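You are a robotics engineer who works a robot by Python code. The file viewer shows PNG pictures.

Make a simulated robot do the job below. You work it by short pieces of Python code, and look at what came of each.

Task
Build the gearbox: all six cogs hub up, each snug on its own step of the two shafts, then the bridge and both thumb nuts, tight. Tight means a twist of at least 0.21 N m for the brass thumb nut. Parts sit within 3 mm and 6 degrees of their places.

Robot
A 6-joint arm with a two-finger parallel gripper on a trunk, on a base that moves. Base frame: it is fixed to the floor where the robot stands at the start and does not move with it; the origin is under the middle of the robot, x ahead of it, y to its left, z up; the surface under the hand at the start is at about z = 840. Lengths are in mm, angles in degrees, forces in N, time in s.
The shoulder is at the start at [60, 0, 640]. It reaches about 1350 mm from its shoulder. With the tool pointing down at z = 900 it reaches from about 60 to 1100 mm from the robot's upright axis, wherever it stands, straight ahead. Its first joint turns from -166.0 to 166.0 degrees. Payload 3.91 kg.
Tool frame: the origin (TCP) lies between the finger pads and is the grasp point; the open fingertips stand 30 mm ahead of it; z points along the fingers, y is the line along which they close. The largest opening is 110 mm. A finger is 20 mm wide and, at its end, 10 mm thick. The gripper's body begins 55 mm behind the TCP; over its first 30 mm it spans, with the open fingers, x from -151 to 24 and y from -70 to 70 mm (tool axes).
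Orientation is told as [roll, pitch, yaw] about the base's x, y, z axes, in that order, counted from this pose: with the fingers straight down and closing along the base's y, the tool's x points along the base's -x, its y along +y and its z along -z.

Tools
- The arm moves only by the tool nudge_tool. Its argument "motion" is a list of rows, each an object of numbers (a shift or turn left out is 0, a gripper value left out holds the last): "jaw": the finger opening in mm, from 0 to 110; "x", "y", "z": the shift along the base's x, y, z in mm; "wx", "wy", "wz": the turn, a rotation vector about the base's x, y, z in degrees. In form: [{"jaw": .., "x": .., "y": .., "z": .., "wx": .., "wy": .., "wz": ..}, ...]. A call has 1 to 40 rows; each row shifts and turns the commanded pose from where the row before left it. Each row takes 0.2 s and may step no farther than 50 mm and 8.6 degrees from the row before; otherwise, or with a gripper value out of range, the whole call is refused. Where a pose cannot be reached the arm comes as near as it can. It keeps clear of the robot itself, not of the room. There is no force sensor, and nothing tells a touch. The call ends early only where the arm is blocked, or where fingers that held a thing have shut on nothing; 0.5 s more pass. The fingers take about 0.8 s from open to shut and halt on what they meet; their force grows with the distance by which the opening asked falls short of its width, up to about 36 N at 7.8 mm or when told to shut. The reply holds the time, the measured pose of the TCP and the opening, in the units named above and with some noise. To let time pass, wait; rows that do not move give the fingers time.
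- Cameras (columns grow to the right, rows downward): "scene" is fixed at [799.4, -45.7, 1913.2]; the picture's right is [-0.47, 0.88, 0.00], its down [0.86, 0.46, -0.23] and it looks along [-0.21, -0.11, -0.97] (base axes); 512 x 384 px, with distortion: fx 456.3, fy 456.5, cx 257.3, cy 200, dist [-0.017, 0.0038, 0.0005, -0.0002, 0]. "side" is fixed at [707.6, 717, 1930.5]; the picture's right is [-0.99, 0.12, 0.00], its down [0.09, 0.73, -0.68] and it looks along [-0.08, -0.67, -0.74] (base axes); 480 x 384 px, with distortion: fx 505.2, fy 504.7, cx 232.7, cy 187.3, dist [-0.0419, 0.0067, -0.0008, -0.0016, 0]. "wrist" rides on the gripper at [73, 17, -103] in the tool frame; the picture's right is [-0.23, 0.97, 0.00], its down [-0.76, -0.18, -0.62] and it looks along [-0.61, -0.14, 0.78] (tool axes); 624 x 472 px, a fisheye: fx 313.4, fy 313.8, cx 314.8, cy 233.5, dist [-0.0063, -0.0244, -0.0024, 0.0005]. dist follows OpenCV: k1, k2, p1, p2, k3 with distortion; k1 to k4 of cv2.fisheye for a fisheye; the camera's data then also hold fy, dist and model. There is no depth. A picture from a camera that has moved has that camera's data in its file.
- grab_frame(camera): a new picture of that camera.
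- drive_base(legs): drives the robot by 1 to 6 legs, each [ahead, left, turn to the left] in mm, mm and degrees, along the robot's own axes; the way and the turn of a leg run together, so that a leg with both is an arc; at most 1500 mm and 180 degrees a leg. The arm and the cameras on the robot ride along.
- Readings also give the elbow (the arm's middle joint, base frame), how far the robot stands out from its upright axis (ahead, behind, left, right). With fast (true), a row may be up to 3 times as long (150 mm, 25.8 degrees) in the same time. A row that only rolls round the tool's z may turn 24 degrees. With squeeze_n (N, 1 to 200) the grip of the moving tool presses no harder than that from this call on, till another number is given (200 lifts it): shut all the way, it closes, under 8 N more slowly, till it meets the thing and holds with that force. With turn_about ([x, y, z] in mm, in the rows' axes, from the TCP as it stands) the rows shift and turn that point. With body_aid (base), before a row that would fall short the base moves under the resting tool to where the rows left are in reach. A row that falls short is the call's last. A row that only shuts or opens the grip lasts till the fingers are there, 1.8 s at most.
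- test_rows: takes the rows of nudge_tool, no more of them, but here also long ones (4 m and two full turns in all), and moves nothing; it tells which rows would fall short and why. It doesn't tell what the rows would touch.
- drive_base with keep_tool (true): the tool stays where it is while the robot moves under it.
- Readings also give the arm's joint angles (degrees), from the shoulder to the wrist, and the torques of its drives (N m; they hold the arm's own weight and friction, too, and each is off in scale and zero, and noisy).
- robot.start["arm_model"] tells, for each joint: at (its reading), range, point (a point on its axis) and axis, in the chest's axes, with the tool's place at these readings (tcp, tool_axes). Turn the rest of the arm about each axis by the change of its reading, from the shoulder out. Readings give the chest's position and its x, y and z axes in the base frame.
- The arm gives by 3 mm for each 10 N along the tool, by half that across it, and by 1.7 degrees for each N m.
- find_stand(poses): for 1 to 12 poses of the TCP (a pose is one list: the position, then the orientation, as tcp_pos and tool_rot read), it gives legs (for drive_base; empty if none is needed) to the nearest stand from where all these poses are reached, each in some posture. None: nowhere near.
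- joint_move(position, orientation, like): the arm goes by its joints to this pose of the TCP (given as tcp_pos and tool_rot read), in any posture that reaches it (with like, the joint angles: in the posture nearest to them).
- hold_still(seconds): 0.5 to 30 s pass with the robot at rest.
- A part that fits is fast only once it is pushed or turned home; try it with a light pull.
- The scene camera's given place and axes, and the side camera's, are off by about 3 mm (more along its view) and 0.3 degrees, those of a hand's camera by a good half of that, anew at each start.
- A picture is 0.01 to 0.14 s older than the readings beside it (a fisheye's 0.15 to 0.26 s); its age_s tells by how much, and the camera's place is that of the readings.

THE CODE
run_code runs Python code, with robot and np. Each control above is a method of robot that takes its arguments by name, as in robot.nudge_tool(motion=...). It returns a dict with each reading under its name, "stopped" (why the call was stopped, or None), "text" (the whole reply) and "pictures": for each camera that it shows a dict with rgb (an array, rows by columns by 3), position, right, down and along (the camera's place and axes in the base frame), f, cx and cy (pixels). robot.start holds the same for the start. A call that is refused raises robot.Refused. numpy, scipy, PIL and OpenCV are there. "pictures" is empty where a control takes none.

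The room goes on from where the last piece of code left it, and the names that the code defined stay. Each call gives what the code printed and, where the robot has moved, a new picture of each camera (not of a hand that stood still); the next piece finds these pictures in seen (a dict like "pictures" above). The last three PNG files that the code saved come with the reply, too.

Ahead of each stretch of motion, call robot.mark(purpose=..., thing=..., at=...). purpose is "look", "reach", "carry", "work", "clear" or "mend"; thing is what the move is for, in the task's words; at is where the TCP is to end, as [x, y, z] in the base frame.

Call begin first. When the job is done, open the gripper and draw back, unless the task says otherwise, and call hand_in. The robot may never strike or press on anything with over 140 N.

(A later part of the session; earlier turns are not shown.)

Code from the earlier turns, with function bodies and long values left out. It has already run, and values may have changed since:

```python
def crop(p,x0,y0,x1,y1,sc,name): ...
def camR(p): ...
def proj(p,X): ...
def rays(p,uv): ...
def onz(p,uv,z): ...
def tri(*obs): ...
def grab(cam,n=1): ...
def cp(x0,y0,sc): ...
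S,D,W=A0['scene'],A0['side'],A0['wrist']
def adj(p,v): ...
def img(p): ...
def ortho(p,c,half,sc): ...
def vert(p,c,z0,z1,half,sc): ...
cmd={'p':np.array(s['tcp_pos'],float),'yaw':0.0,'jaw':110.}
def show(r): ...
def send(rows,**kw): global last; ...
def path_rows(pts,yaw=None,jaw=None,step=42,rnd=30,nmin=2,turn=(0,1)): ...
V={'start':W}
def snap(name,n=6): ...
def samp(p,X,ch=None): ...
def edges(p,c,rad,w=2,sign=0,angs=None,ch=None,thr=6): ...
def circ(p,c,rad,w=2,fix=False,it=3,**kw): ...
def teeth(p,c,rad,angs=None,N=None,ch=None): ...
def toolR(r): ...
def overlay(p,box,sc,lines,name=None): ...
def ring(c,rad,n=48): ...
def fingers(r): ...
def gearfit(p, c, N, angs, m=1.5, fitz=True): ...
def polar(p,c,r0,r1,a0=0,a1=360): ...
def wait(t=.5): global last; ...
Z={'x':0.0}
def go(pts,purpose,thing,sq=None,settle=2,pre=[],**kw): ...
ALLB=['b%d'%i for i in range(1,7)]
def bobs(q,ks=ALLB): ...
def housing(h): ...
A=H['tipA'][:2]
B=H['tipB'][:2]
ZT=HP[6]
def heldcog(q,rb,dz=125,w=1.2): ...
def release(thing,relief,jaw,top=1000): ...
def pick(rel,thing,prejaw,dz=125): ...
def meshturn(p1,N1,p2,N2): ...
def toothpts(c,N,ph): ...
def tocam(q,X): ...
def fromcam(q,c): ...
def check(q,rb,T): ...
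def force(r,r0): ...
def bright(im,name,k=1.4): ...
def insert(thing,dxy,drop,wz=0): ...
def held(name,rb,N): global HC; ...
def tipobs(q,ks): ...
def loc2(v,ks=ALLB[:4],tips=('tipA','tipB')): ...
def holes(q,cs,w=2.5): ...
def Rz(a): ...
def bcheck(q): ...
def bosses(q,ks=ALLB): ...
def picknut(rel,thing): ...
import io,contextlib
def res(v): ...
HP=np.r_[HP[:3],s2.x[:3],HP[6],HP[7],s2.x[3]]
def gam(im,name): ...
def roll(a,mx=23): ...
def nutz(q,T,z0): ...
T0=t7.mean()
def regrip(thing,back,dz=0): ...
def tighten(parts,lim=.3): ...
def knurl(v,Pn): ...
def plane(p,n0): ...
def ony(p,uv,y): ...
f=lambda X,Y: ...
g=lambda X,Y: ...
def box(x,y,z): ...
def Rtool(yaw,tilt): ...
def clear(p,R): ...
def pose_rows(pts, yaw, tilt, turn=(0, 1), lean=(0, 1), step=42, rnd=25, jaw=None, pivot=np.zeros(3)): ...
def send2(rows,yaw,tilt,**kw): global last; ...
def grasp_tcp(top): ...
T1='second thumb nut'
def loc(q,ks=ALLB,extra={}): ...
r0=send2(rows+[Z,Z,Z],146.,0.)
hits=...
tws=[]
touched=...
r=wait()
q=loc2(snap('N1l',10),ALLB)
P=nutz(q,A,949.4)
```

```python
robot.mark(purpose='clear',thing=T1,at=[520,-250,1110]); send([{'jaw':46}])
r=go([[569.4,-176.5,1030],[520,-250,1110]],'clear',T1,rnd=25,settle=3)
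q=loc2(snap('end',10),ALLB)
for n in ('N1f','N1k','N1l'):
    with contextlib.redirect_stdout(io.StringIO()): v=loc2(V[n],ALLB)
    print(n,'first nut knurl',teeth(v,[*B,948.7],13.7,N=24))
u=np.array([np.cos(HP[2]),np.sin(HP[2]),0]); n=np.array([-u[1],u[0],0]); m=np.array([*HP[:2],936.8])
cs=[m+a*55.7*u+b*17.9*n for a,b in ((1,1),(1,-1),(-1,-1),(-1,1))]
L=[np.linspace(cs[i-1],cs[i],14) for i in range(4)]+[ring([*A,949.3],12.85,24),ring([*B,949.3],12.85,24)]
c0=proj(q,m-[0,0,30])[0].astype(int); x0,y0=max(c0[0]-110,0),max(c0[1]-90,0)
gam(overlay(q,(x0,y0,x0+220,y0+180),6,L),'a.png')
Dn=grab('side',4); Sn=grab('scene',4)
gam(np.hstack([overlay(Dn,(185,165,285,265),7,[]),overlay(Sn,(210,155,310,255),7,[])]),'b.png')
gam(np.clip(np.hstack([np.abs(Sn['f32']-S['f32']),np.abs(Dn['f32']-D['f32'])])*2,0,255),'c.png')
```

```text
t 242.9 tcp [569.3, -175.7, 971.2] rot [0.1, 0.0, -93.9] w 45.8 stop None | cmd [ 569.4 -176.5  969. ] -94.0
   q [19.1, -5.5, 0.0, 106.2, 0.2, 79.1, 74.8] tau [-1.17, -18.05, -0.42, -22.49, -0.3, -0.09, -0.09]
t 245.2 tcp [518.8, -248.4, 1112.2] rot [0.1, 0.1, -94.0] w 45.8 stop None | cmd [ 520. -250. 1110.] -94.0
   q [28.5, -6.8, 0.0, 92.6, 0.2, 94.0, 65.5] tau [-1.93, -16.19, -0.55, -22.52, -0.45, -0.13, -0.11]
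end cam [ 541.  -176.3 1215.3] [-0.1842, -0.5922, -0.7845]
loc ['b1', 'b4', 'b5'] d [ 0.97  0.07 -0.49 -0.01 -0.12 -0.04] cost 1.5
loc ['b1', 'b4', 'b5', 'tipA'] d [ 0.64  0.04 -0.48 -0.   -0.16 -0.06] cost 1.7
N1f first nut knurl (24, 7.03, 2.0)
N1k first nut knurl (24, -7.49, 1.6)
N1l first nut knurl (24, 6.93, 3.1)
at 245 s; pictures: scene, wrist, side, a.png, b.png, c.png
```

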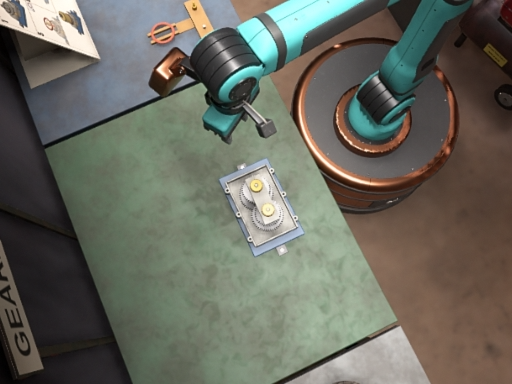

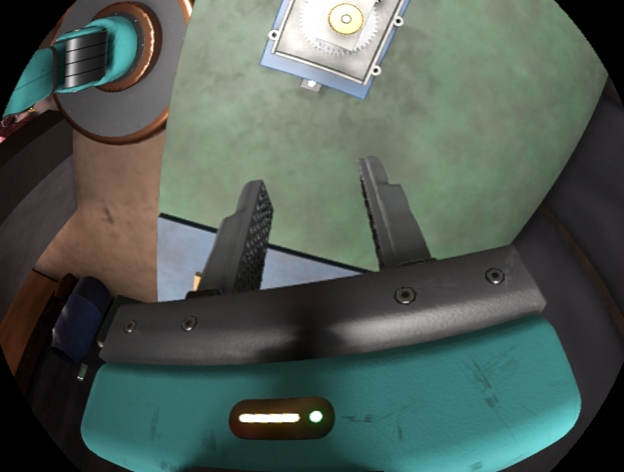

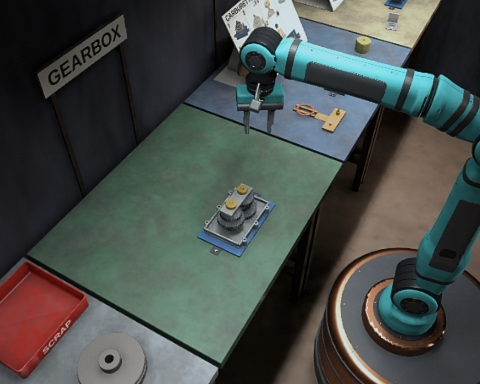

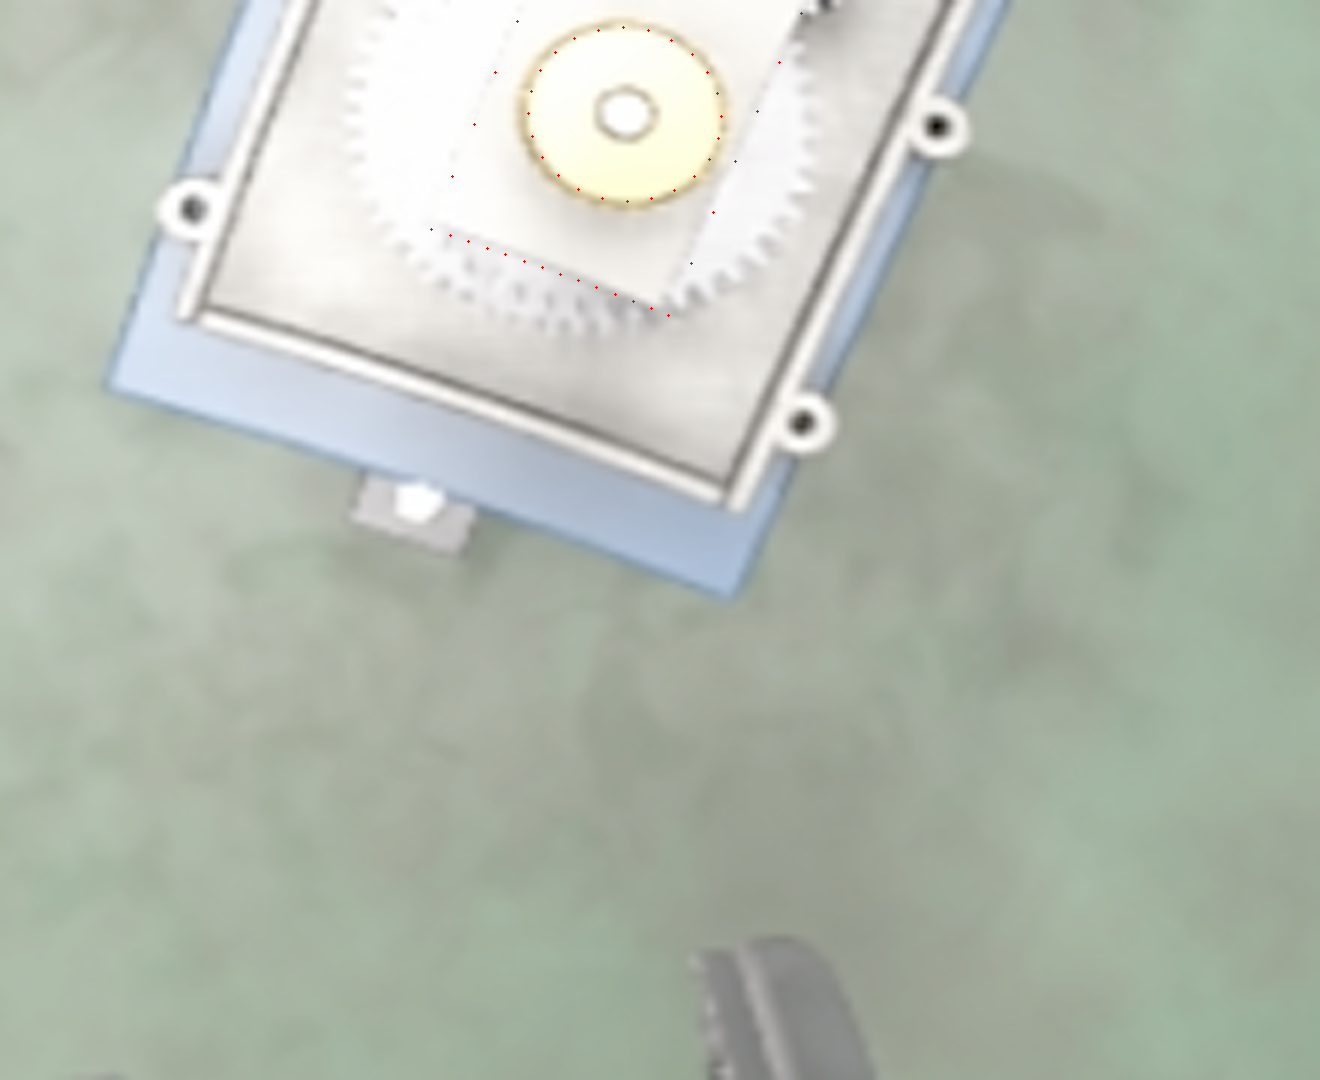

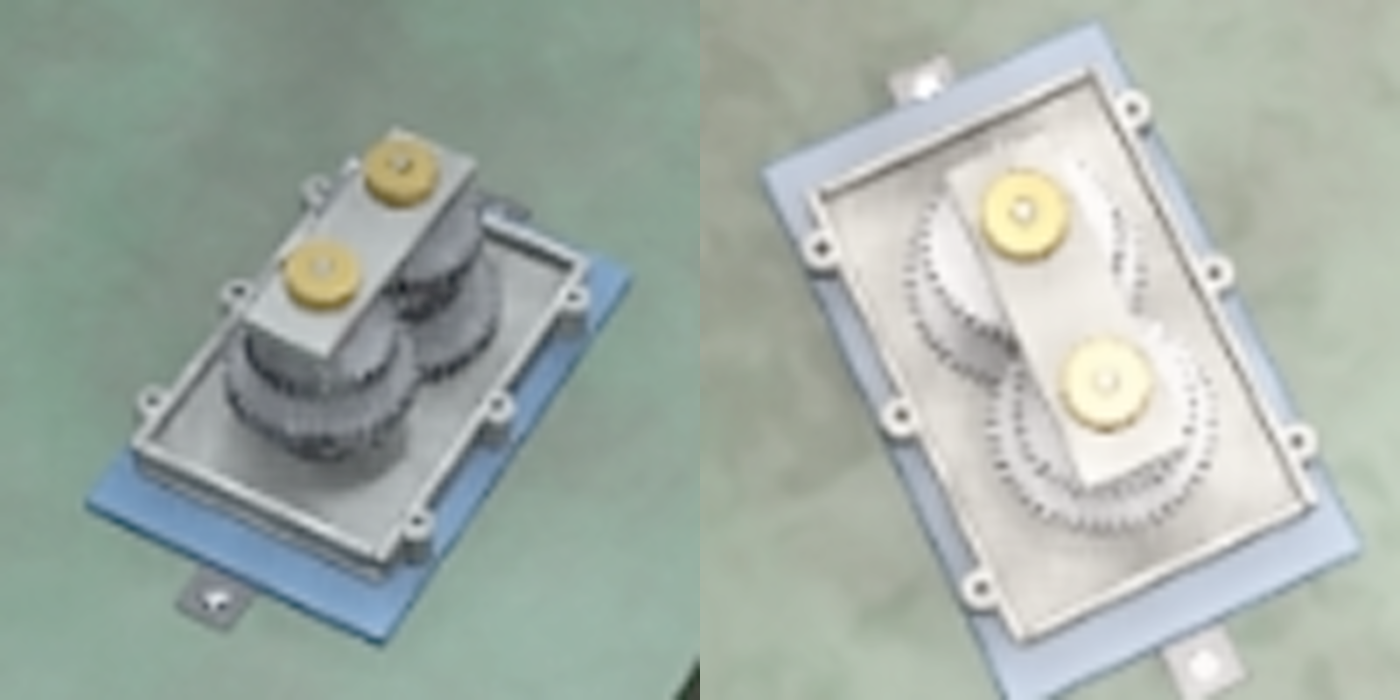

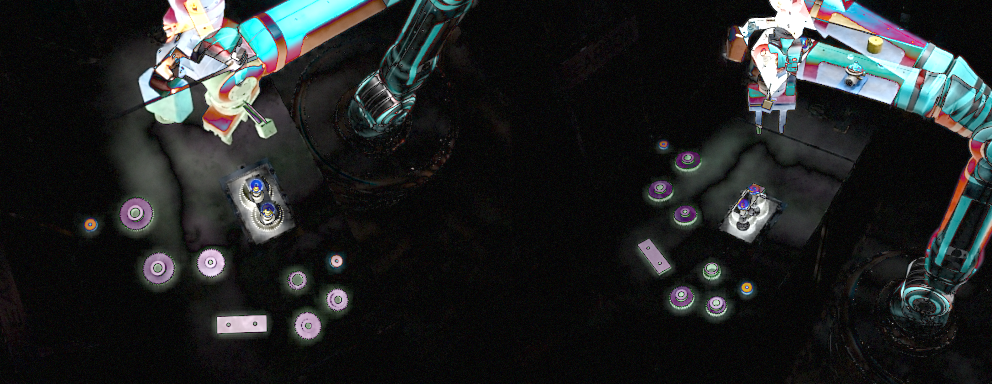

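Request:
hand_in()

```text
Handed in.
```

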